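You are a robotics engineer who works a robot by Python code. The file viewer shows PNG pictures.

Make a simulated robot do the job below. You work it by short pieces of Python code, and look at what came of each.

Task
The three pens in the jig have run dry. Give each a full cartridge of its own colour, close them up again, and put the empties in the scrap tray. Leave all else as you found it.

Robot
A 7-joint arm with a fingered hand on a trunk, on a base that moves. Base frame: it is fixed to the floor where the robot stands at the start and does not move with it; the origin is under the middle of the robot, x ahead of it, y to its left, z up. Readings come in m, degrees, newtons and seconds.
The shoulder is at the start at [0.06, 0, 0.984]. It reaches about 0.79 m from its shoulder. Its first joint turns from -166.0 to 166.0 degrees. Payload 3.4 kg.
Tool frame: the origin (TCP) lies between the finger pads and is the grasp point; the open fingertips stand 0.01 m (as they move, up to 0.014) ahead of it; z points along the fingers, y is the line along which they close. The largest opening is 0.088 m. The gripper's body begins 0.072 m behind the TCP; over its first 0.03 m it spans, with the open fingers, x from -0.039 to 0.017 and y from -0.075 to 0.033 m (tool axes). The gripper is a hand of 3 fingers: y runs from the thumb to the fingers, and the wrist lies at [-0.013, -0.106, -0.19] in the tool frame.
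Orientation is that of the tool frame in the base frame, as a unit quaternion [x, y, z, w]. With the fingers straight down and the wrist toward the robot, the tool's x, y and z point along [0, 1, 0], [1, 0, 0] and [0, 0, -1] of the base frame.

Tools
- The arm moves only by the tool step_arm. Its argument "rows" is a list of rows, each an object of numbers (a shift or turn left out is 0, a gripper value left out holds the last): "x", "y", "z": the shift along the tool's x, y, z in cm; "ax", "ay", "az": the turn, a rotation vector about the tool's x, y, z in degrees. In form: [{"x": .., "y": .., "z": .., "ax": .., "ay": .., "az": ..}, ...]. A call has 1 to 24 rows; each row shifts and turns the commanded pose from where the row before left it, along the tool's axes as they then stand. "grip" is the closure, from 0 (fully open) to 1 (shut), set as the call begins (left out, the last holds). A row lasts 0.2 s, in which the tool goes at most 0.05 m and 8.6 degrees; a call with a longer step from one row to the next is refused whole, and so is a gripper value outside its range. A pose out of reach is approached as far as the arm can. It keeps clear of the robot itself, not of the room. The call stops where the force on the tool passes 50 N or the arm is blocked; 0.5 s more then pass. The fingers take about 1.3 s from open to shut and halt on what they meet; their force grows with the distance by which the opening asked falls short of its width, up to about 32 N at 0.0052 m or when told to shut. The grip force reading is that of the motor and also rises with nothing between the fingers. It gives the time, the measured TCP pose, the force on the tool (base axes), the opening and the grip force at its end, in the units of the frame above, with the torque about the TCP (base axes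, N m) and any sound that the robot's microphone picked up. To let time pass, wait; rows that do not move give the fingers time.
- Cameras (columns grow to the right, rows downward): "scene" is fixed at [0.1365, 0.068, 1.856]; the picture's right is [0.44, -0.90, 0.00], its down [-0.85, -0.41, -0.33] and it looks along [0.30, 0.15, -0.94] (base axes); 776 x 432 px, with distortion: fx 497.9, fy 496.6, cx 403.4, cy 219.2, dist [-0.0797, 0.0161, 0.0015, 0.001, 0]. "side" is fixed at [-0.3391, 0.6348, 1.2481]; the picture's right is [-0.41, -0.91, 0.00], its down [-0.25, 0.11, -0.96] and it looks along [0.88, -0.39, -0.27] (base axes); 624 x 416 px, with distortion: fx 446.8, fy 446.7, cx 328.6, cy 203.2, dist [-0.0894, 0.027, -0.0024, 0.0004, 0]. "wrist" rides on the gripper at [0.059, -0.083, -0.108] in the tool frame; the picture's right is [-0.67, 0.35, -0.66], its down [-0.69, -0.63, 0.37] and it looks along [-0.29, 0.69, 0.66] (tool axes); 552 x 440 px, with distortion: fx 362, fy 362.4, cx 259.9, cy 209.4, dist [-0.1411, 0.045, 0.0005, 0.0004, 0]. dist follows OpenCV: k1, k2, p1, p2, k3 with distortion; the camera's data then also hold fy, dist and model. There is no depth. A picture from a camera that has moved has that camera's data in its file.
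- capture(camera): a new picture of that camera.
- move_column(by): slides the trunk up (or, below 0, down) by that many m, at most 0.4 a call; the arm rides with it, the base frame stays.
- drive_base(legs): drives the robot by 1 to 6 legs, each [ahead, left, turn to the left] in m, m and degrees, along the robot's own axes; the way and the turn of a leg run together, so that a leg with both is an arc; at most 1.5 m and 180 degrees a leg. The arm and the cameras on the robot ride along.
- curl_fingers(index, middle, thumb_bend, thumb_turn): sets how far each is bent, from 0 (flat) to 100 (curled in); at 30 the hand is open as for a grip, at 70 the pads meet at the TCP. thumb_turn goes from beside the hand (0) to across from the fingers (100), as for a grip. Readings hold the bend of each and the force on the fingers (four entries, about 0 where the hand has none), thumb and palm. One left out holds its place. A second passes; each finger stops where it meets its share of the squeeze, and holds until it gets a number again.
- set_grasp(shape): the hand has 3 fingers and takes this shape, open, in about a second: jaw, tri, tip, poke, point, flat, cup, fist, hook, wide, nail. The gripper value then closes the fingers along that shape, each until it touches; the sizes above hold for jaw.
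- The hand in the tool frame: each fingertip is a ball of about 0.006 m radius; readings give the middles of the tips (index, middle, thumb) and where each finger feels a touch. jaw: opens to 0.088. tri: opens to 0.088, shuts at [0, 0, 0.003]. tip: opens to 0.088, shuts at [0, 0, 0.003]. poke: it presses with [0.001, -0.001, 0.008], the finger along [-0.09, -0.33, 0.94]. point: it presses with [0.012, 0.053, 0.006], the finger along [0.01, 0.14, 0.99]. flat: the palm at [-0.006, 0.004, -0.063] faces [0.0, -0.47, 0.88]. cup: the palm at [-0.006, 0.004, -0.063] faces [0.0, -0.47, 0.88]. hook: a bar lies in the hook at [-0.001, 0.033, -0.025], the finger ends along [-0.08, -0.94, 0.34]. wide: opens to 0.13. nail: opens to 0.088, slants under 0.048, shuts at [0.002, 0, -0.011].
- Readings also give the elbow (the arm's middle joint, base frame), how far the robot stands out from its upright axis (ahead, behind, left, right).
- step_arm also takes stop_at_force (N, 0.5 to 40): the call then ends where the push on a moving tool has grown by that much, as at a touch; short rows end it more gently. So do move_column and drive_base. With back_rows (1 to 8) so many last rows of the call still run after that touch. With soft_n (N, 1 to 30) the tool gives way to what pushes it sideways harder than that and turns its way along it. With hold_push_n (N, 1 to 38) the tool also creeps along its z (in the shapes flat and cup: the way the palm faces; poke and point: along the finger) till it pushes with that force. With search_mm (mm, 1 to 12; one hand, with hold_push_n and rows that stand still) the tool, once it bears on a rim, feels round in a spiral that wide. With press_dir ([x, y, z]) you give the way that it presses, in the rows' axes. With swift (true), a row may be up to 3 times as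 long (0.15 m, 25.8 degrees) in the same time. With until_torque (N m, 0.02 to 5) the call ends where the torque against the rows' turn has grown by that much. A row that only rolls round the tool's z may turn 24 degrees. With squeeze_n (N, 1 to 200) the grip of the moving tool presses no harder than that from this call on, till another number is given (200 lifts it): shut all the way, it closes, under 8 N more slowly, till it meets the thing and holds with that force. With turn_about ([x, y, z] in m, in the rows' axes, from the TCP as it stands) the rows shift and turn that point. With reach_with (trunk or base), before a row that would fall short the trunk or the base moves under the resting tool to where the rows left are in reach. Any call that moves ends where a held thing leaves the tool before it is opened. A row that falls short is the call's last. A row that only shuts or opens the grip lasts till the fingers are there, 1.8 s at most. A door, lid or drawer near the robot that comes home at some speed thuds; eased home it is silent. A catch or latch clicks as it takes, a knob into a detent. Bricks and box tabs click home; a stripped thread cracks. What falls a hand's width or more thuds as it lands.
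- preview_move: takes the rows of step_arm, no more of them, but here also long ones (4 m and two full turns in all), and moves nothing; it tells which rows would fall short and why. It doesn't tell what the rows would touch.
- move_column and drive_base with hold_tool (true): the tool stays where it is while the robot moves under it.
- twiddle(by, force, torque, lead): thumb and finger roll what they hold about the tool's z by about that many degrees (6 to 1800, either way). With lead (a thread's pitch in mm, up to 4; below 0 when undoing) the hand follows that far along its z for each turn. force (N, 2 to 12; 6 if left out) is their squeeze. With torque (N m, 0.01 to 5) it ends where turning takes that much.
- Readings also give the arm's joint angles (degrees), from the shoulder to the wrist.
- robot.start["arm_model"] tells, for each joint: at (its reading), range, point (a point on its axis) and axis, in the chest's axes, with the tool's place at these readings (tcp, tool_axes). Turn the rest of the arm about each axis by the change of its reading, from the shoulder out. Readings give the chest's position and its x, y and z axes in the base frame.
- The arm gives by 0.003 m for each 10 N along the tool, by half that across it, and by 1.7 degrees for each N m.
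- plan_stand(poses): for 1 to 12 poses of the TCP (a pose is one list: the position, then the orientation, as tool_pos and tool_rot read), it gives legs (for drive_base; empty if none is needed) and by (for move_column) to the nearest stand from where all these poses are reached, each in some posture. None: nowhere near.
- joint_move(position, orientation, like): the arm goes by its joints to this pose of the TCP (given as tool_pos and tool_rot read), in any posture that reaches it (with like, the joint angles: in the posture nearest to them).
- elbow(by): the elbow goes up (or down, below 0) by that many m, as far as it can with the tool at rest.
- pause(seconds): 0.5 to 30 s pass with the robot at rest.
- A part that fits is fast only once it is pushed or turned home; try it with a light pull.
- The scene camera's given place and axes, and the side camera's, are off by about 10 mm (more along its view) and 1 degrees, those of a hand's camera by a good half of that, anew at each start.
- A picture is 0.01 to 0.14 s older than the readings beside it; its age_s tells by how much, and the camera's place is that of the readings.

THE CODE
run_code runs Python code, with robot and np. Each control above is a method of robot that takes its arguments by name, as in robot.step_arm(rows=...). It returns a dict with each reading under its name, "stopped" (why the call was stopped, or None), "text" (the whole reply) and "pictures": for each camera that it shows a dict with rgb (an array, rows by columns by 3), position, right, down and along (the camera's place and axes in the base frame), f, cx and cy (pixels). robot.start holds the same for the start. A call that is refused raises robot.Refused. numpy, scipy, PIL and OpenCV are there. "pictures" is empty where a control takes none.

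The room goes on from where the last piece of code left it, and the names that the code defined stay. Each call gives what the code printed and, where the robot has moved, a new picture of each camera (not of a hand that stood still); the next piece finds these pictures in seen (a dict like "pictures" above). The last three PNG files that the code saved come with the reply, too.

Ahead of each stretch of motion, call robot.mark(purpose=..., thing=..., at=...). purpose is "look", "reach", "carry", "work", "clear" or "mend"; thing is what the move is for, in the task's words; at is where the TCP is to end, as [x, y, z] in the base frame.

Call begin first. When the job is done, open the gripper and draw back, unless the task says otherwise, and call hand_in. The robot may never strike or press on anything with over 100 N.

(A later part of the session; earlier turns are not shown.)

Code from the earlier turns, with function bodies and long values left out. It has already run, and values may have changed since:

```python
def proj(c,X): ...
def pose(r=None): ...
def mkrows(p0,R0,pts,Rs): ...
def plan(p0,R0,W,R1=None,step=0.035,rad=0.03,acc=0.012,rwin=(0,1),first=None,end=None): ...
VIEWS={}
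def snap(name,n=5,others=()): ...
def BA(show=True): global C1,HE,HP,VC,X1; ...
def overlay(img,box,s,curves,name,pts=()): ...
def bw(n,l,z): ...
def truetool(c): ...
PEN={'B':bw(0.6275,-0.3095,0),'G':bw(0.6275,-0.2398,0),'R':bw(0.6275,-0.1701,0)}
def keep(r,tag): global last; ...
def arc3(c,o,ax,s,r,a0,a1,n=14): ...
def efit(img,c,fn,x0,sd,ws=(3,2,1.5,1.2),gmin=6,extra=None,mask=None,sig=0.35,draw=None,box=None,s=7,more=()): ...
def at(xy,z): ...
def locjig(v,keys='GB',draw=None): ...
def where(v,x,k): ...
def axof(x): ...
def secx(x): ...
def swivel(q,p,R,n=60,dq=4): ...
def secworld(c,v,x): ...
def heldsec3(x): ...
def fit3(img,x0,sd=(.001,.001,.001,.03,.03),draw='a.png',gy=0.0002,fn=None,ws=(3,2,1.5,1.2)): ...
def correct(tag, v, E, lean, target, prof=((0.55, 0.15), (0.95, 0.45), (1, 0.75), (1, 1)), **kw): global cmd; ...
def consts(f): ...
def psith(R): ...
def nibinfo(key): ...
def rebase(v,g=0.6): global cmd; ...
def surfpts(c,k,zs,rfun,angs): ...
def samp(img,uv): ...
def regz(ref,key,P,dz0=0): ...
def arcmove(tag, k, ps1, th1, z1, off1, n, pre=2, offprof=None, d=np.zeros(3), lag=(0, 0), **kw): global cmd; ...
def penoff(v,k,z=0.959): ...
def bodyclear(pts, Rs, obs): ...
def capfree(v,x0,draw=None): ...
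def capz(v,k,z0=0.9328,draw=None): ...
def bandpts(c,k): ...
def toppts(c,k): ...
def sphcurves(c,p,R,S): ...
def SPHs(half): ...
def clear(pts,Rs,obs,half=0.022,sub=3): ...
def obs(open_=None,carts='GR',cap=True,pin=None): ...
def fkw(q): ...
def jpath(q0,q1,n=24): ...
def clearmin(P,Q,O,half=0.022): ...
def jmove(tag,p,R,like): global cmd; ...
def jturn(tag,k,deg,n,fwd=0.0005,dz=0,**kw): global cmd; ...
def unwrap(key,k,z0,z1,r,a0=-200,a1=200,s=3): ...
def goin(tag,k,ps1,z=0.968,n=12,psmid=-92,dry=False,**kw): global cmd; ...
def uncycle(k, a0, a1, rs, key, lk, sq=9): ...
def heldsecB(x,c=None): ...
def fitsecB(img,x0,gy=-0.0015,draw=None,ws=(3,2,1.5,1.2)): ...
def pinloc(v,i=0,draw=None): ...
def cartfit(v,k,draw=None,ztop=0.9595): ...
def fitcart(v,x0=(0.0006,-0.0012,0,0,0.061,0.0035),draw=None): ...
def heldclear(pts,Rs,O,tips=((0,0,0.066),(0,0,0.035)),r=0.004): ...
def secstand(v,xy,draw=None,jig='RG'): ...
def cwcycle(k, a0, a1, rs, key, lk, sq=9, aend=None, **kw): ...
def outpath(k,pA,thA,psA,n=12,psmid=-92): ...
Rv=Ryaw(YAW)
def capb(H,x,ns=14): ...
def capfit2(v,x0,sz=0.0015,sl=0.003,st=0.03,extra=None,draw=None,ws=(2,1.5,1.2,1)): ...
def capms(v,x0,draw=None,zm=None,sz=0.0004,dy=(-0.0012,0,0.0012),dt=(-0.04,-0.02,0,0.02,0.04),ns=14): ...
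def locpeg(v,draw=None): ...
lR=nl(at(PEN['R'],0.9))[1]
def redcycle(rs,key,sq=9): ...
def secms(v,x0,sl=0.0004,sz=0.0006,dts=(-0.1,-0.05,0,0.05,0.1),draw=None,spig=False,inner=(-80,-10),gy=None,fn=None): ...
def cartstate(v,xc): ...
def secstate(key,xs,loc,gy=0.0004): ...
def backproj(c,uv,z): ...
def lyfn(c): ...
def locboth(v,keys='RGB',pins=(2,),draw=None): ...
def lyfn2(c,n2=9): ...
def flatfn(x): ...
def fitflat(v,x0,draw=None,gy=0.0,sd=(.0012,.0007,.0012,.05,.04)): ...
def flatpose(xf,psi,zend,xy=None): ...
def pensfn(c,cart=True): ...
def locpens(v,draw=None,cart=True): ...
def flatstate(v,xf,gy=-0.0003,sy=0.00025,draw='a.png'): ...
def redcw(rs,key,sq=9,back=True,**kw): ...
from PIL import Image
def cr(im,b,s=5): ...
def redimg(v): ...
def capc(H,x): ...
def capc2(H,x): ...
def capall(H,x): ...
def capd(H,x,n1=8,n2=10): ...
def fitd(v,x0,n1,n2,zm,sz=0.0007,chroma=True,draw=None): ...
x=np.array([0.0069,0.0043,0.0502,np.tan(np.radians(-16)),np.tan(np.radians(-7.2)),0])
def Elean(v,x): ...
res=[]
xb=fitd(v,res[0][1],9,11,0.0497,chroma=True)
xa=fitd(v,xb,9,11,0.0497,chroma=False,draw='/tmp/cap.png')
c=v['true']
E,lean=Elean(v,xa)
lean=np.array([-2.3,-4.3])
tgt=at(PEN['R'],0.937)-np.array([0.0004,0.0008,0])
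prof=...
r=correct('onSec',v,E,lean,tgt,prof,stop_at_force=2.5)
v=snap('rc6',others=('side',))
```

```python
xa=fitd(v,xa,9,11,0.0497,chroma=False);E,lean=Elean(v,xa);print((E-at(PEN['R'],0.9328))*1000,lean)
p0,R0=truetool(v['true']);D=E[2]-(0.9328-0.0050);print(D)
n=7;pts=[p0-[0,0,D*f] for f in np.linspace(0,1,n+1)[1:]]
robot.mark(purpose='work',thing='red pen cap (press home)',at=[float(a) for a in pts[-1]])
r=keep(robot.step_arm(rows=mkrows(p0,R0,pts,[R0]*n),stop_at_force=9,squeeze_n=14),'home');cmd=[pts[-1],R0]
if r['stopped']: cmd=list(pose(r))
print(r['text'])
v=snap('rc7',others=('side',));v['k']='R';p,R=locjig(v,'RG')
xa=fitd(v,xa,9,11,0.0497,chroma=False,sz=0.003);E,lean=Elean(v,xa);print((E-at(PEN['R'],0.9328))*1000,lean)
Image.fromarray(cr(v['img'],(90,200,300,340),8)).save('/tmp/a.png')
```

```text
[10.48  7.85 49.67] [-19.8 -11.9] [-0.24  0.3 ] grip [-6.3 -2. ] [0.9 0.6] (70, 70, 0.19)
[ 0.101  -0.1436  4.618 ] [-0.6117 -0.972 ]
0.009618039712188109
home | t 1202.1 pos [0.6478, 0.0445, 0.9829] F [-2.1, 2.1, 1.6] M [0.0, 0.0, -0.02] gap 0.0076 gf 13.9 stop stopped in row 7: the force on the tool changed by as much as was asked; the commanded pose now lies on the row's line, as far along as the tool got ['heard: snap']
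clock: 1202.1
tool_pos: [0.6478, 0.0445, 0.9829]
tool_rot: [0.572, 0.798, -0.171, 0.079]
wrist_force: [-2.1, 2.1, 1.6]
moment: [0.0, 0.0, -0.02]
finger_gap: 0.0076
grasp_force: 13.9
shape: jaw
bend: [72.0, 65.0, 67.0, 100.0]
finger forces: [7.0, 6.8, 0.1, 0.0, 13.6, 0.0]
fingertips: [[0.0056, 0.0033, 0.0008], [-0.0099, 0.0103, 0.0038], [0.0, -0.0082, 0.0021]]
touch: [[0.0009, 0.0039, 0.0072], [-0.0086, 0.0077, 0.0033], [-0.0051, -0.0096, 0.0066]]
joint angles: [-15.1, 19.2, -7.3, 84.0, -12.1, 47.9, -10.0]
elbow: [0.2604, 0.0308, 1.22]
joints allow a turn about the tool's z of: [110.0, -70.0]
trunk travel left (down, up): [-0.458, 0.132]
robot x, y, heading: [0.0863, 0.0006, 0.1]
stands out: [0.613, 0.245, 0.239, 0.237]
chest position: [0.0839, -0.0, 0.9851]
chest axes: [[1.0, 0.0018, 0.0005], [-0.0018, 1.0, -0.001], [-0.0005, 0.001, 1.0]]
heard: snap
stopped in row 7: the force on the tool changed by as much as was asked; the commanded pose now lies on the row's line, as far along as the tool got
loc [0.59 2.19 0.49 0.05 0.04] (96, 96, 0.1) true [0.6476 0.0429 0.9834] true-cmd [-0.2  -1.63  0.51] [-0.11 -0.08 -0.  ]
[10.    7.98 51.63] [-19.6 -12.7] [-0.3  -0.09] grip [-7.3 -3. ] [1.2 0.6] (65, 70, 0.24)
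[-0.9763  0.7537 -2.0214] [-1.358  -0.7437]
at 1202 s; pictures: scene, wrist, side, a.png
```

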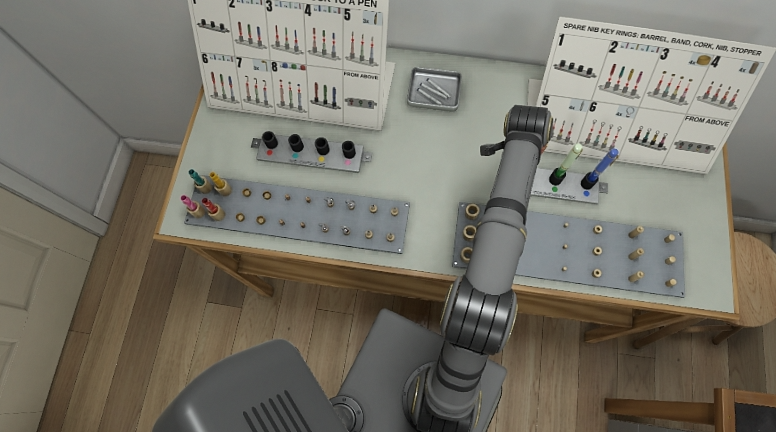

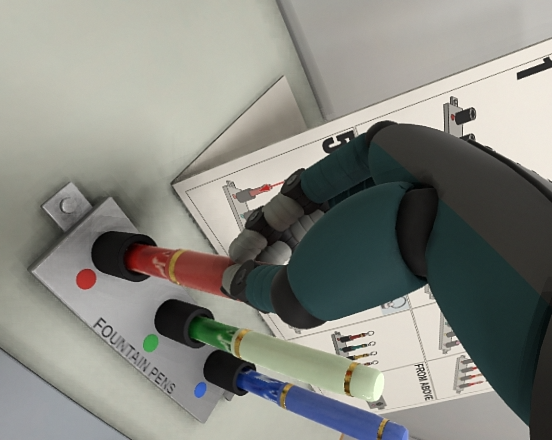

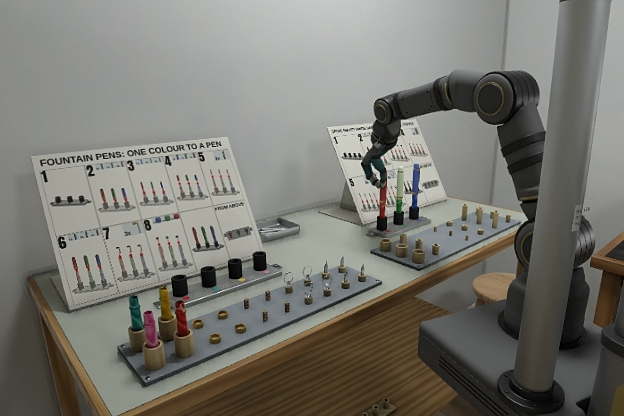

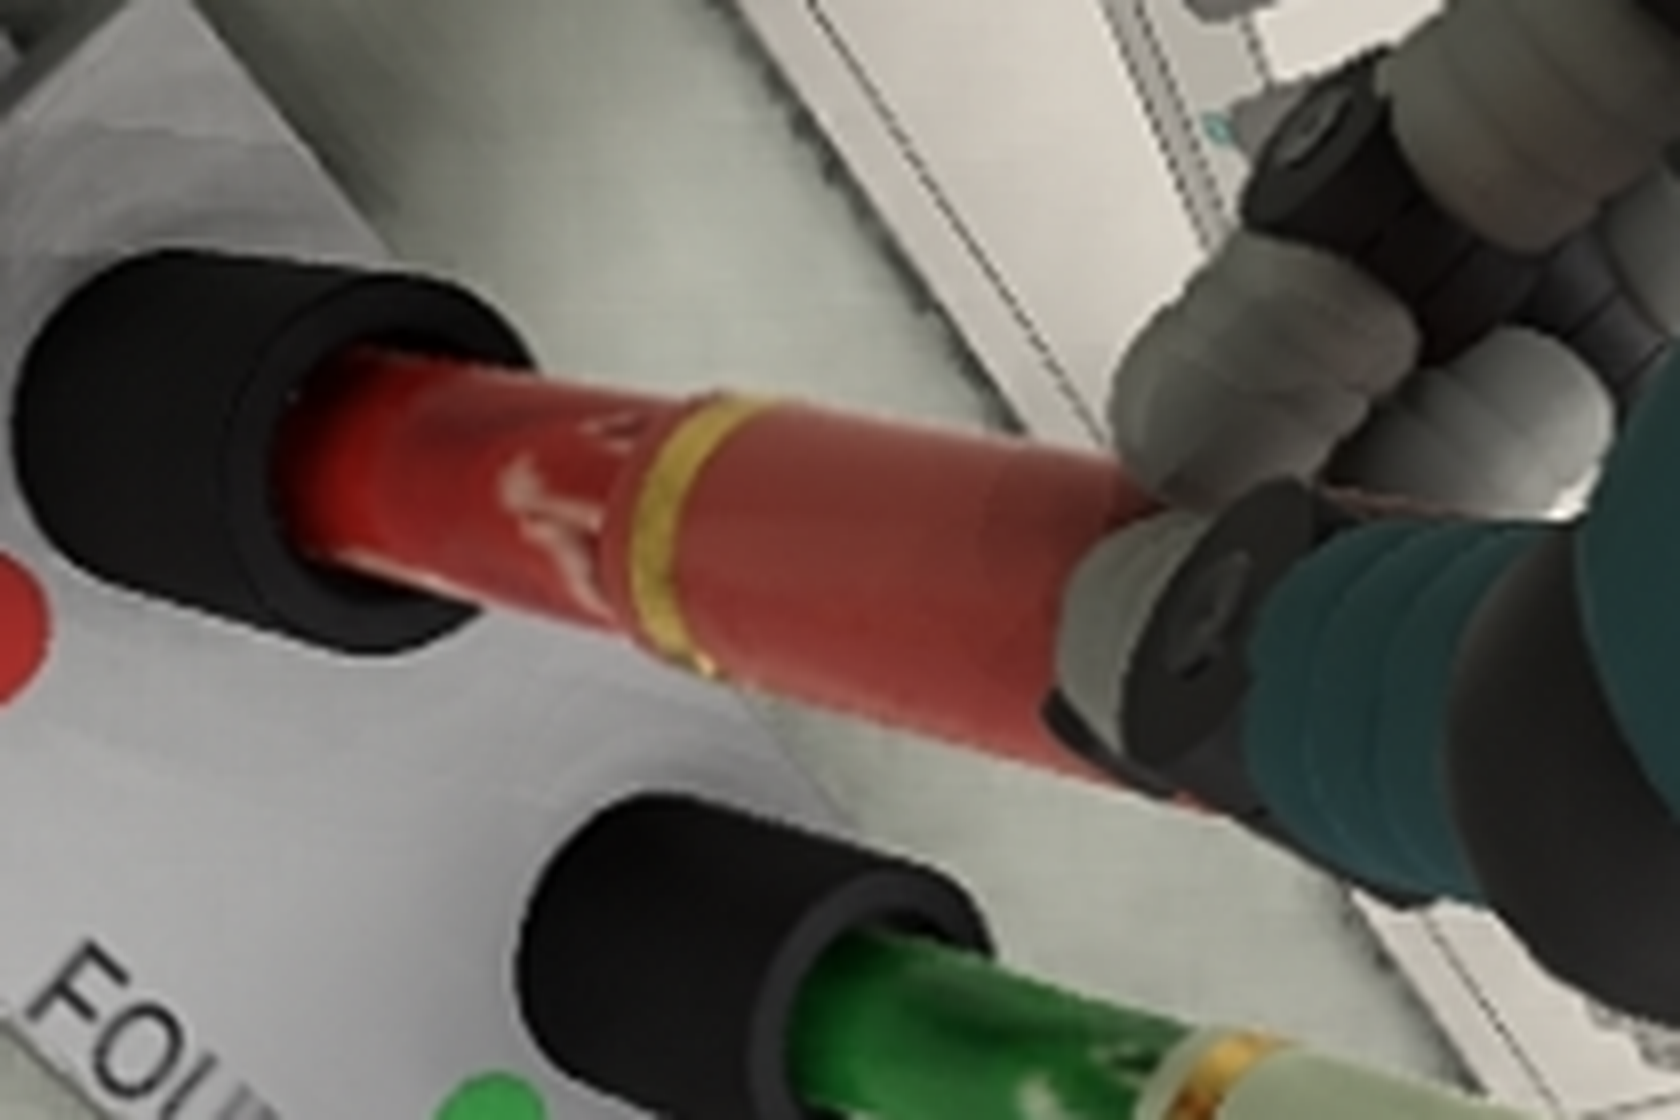

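```python
def bandz(v,k,draw=None,z0=0.9328):
    c=v['true']
    def fn(x):
        o=at(PEN[k],x[2])+[x[0],x[1],0];ax=np.array([0,0,1.])
        return [arc3(c,o,ax,0.0029,.0088,-65,65,18),arc3(c,o,ax,0.0074,.0088,-65,65,18)]
    x,err,q=efit(v['img'],c,fn,[0,0,z0],[.0003,.0003,.002],ws=(1.8,1.5,1.2,1),draw=draw)
    print(k,'cap',((x-[0,0,0.9328])*1000).round(2),(err*1000).round(2),q);return x
for key in ('r0','rc7'):
    print(key);bandz(VIEWS[key],'R');bandz(VIEWS[key],'G')
p0,R0=truetool(v['true'])
pEnd=bw(0.50,lR+0.045,1.13)
pts,Rs=plan(p0,R0,[p0-R0[:,2]*0.075,pEnd],Rv,step=0.035,rad=0.04,acc=0.009,rwin=(0.3,1),first=0.006,end=0.008)
pts=[p0,p0]+list(pts);Rs=[R0,R0]+list(Rs)
O3=obs(None,carts='',cap=False)
print(len(pts),clear(pts,Rs,O3,half=0.028))
for i in range(1,6): print(i,clear(pts[i:i+2],Rs[i:i+2],{k:O3[k] for k in('penR','penG')},half=0.028))
print(robot.preview_move(rows=mkrows(p0,R0,pts,Rs))['text'])
```

```text
r0
R cap [ 0.   -0.09 -0.19] [0.28 0.09 0.48] (36, 36, 0.22)
G cap [-0.1  -0.23  0.15] [0.24 0.19 0.32] (36, 36, 0.2)
rc7
R cap [-0.06 -0.12  0.35] [0.23 0.19 0.4 ] (36, 36, 0.2)
G cap [-0.07 -0.11  0.09] [0.2  0.23 0.26] (36, 36, 0.23)
12 {'penB': (125, 0.0, 1), 'penG': (58, 0.0, 1), 'penR': (10, 0.3, 5), 'tall0': (257, 0.0, 2), 'tall1': (274, 0.0, 2), 'tall2': (298, 0.0, 2)}
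1 {'penR': (10, 0.0, 5), 'penG': (58, 0.0, 1)}
2 {'penR': (10, 0.0, 5), 'penG': (60, 0.0, 1)}
3 {'penR': (11, 0.0, 2), 'penG': (65, 0.0, 1)}
4 {'penR': (15, 0.0, 2), 'penG': (74, 0.0, 1)}
5 {'penR': (32, 0.0, 1), 'penG': (84, 0.0, 1)}
every row is in reach
fingertips at the last pose, as now bent (base frame): [[0.518, 0.043, 1.128], [0.529, 0.031, 1.125], [0.508, 0.035, 1.127]]
at 1202 s; pictures: scene, wrist, side
```

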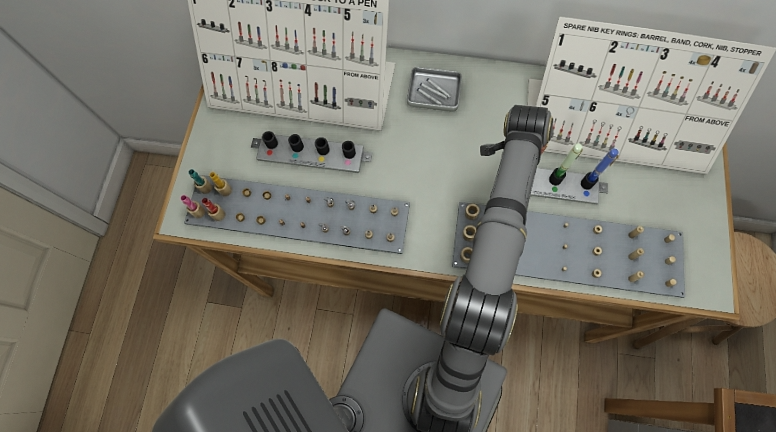

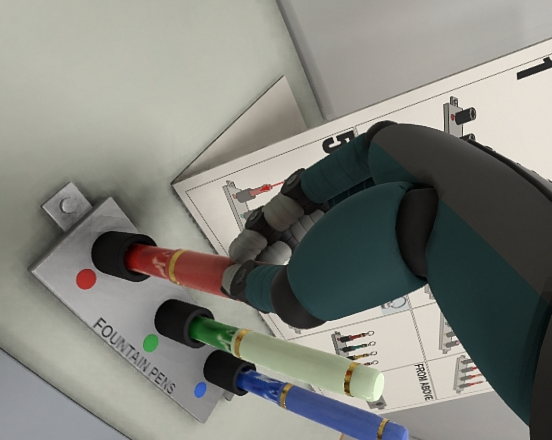

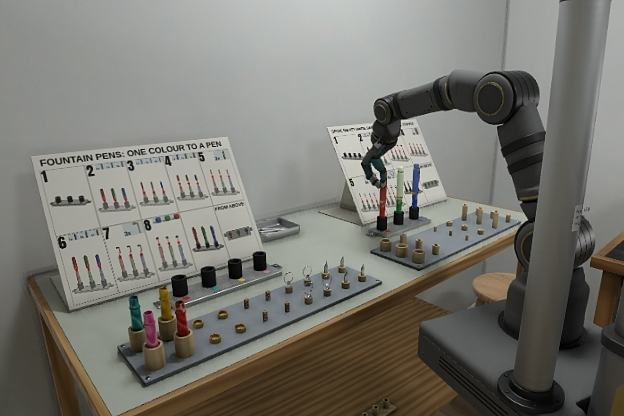

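```python
pEnd=bw(0.49,lR-0.05,1.125)
pts,Rs=plan(p0,R0,[p0-R0[:,2]*0.06+[0,0,0.035],pEnd],Rv,step=0.035,rad=0.045,acc=0.009,rwin=(0.25,1),first=0.006,end=0.008)
pts=[p0,p0]+list(pts);Rs=[R0,R0]+list(Rs)
c1=clear(pts,Rs,O3,half=0.028);c2=clear(pts[2:],Rs[2:],O3,half=0.05);print(len(pts),c1,c2)
pv=robot.preview_move(rows=mkrows(p0,R0,pts,Rs));print(pv['text'])
assert c1['penR'][0]>=8 and c2['penG'][0]>=30 and 'every row is in reach' in pv['text']
robot.mark(purpose='clear',thing='red pen cap',at=[float(a) for a in pEnd])
r=keep(robot.step_arm(rows=mkrows(p0,R0,pts,Rs),grip=0),'away');cmd=[pts[-1],Rs[-1]]
v=snap('end',others=('side','scene'));p,R=locjig(v,'RGB')
for k in 'RGB': bandz(v,k)
Image.fromarray(cr(v['img'],(20,60,300,340),6)).save('/tmp/a.png')
Image.fromarray(np.hstack([cr(robot.start['pictures']['side']['rgb'],(330,130,520,270),5),cr(v['side'],(330,130,520,270),5)])).save('/tmp/b.png')
Image.fromarray(np.vstack([cr(robot.start['pictures']['scene']['rgb'],(140,0,776,320),3),cr(v['scene'],(140,0,776,320),3)])).save('/tmp/c.png')
```

```text
13 {'penB': (125, 0.0, 1), 'penG': (58, 0.0, 1), 'penR': (10, 0.3, 5), 'tall0': (257, 0.0, 2), 'tall1': (272, 12.0, 1), 'tall2': (278, 12.0, 2)} {'penB': (125, 6.3, 1), 'penG': (69, 0.0, 1), 'penR': (18, 0.0, 4), 'tall0': (256, 0.0, 2), 'tall1': (270, 0.0, 2), 'tall2': (276, 10.0, 2)}
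every row is in reach
fingertips at the last pose, as now bent (base frame): [[0.538, -0.05, 1.122], [0.549, -0.062, 1.119], [0.528, -0.059, 1.121]]
away | t 1210.8 pos [0.5359, -0.0556, 1.1239] F [0.5, -0.1, 0.1] M [0.0, -0.02, -0.05] gap 0.0822 gf 0.0 stop None []
loc [-0.17  2.19  1.11 -0.02 -0.05] (144, 144, 0.05) true [ 0.5344 -0.0574  1.1234] true-cmd [ 0.13 -1.39 -1.6 ] [ 0.32 -0.05  0.11]
R cap [-0.   -0.07  0.07] [0.28 0.15 0.42] (36, 36, 0.21)
G cap [ 0.02 -0.11  0.25] [0.29 0.12 0.4 ] (36, 36, 0.18)
B cap [-0.07 -0.24  0.05] [0.29 0.15 0.36] (36, 36, 0.11)
at 1211 s; pictures: scene, wrist, side, a.png, b.png, c.png
```

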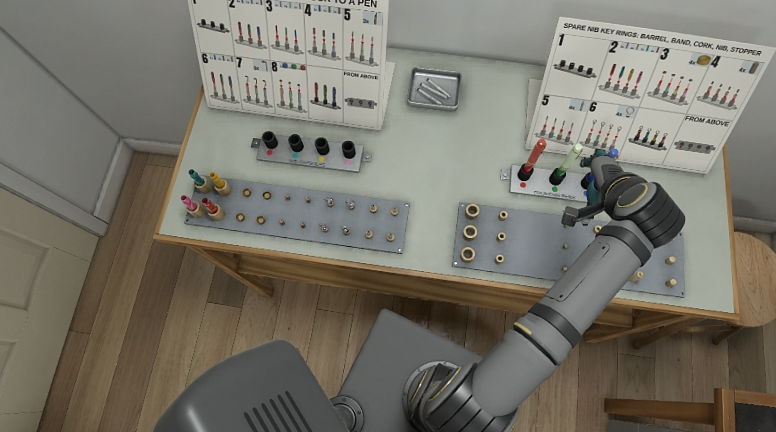

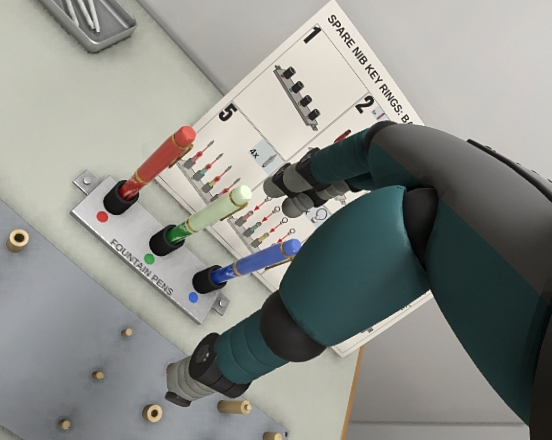

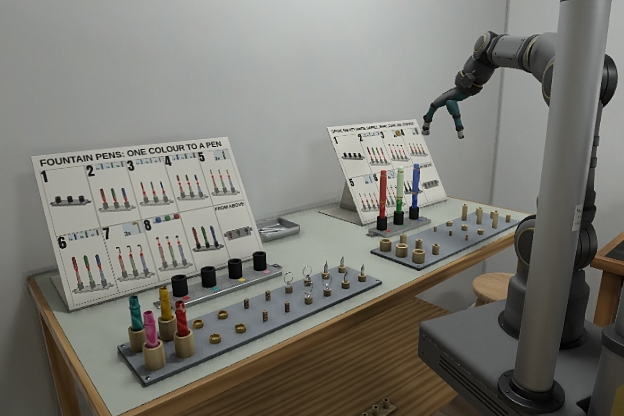

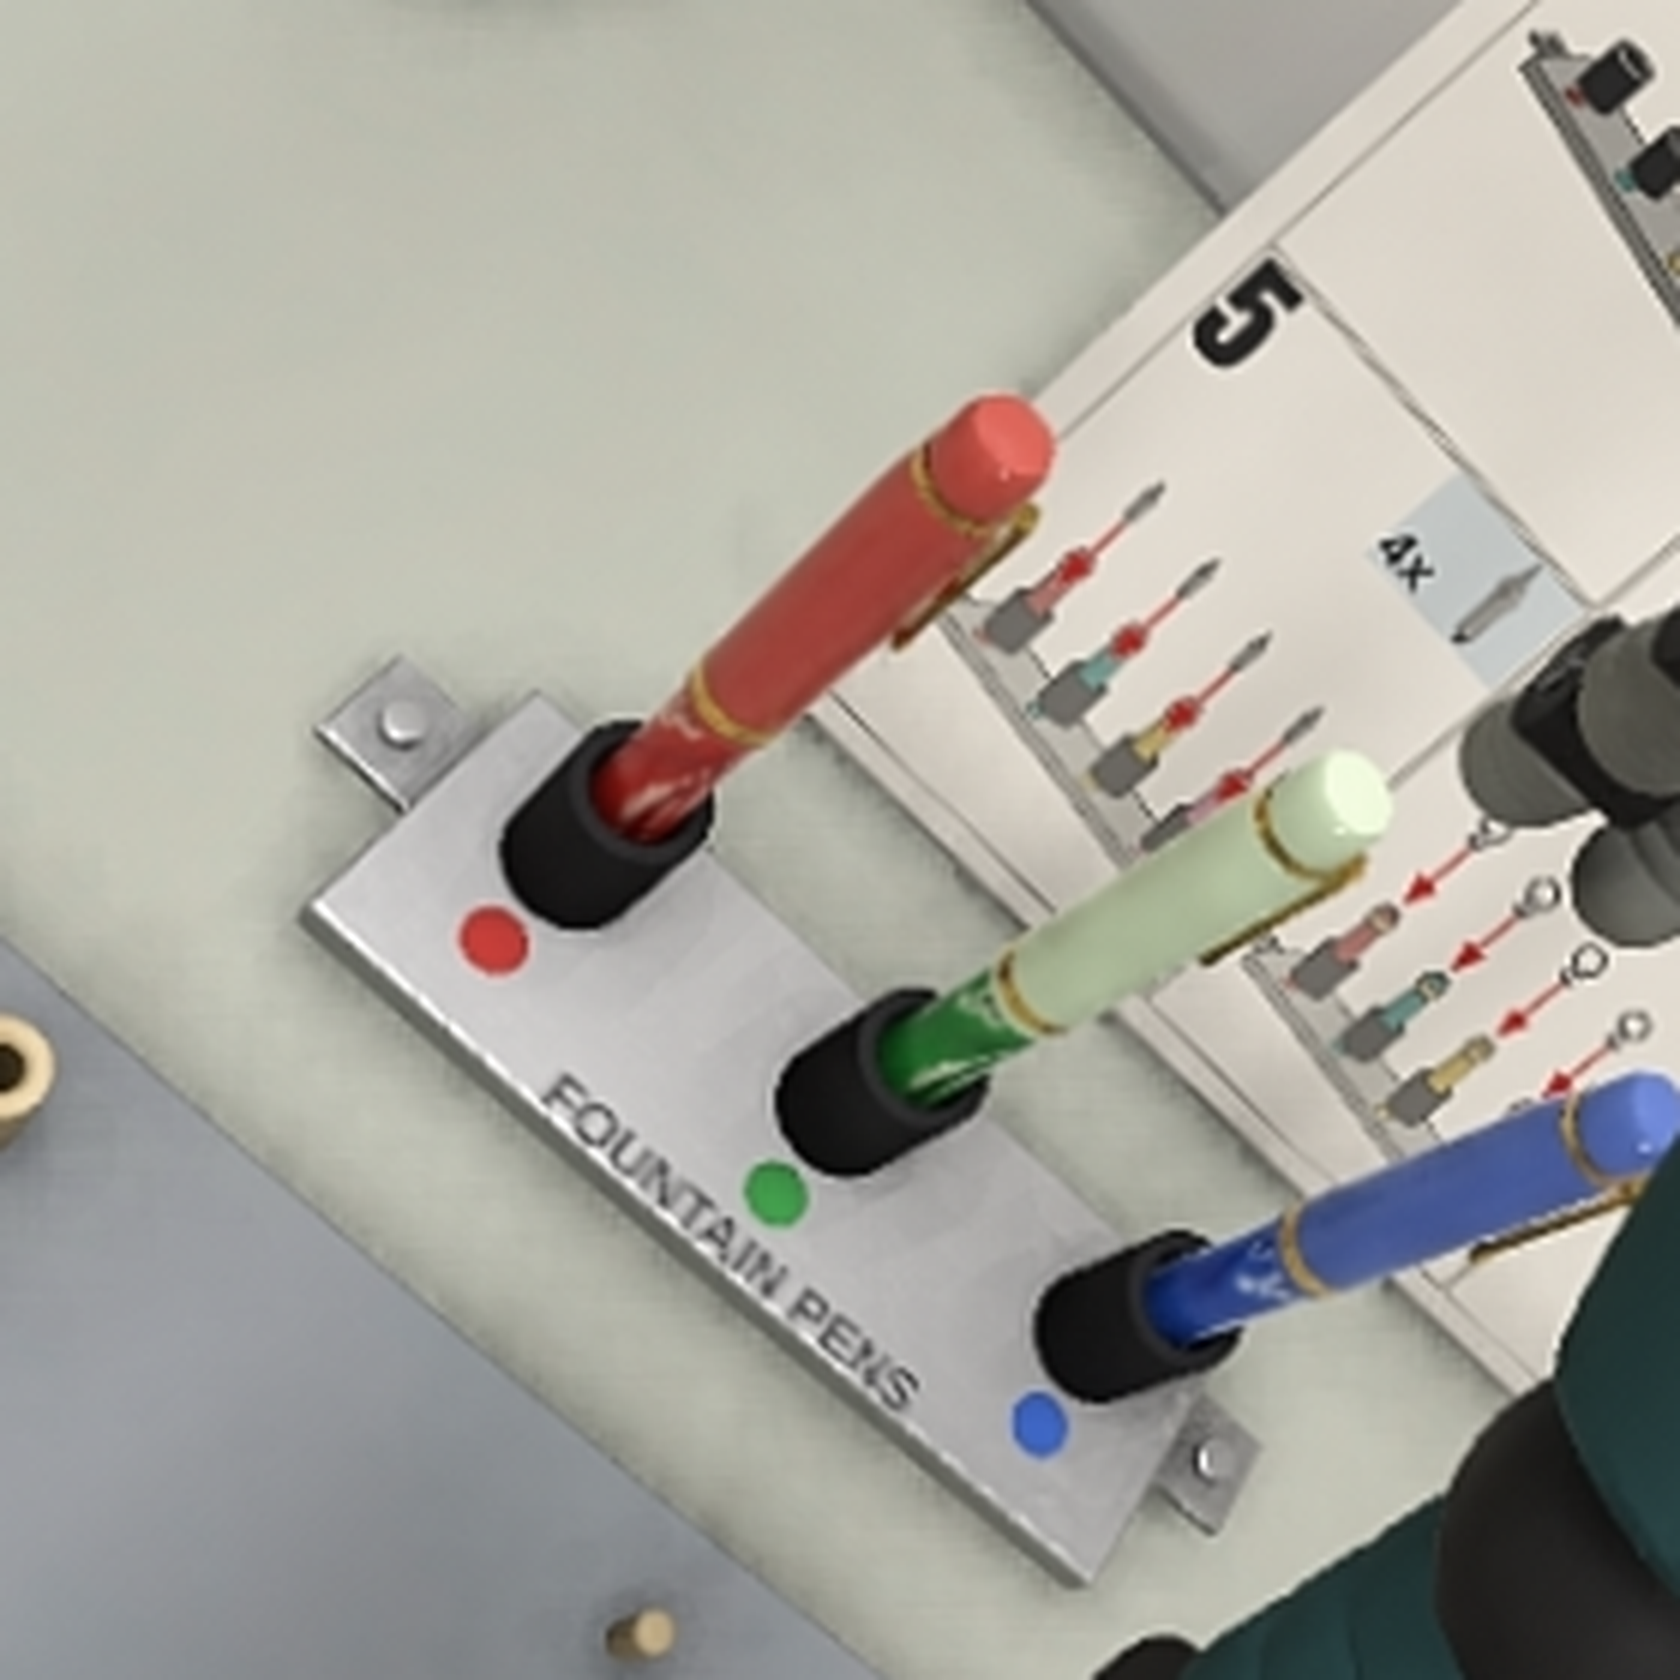

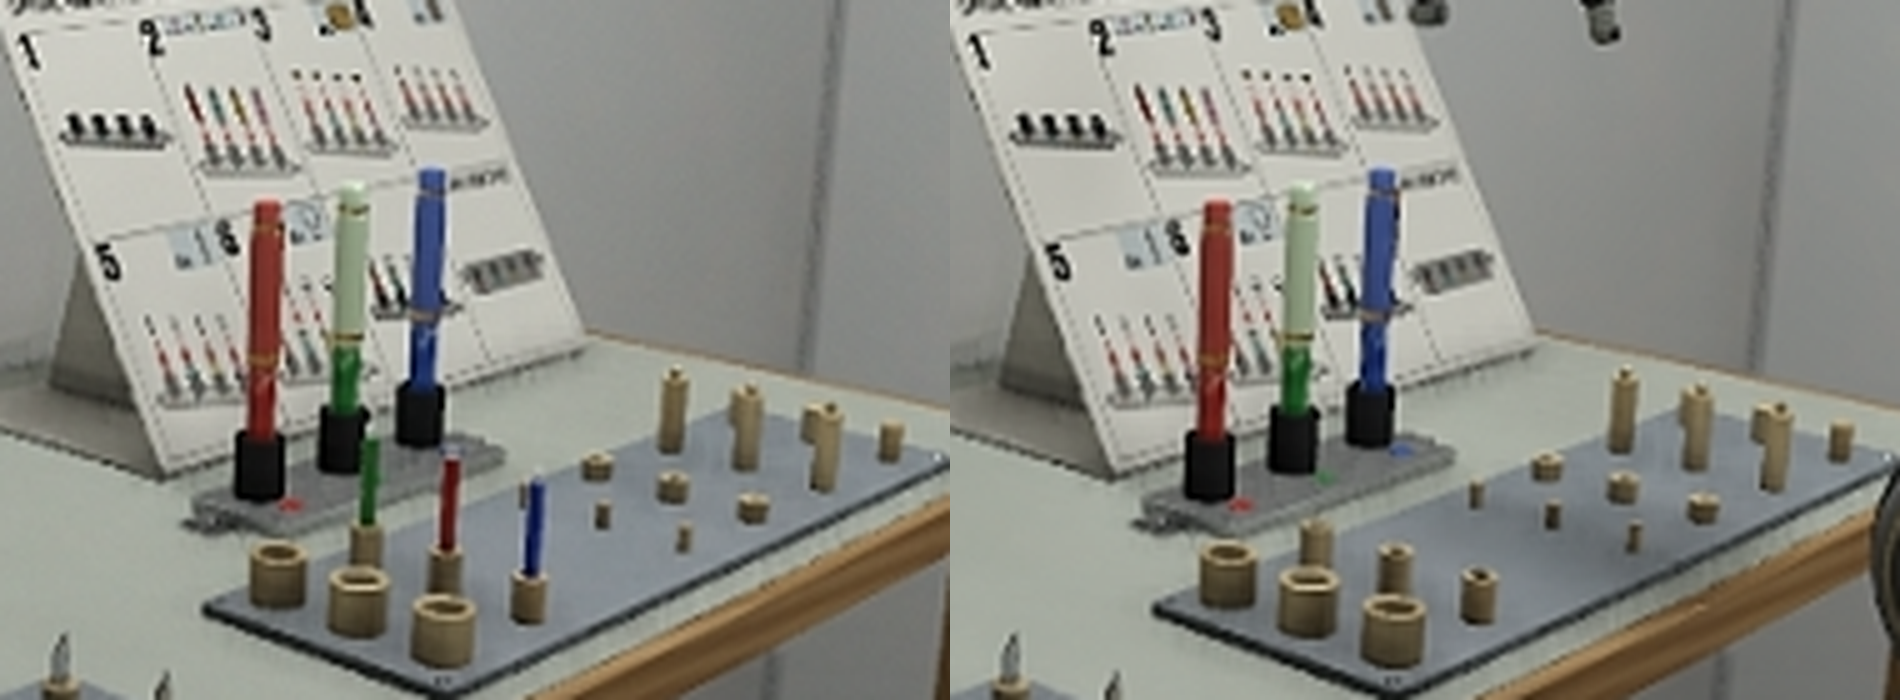

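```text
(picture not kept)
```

Request:
hand_in()

```text
Handed in.
```

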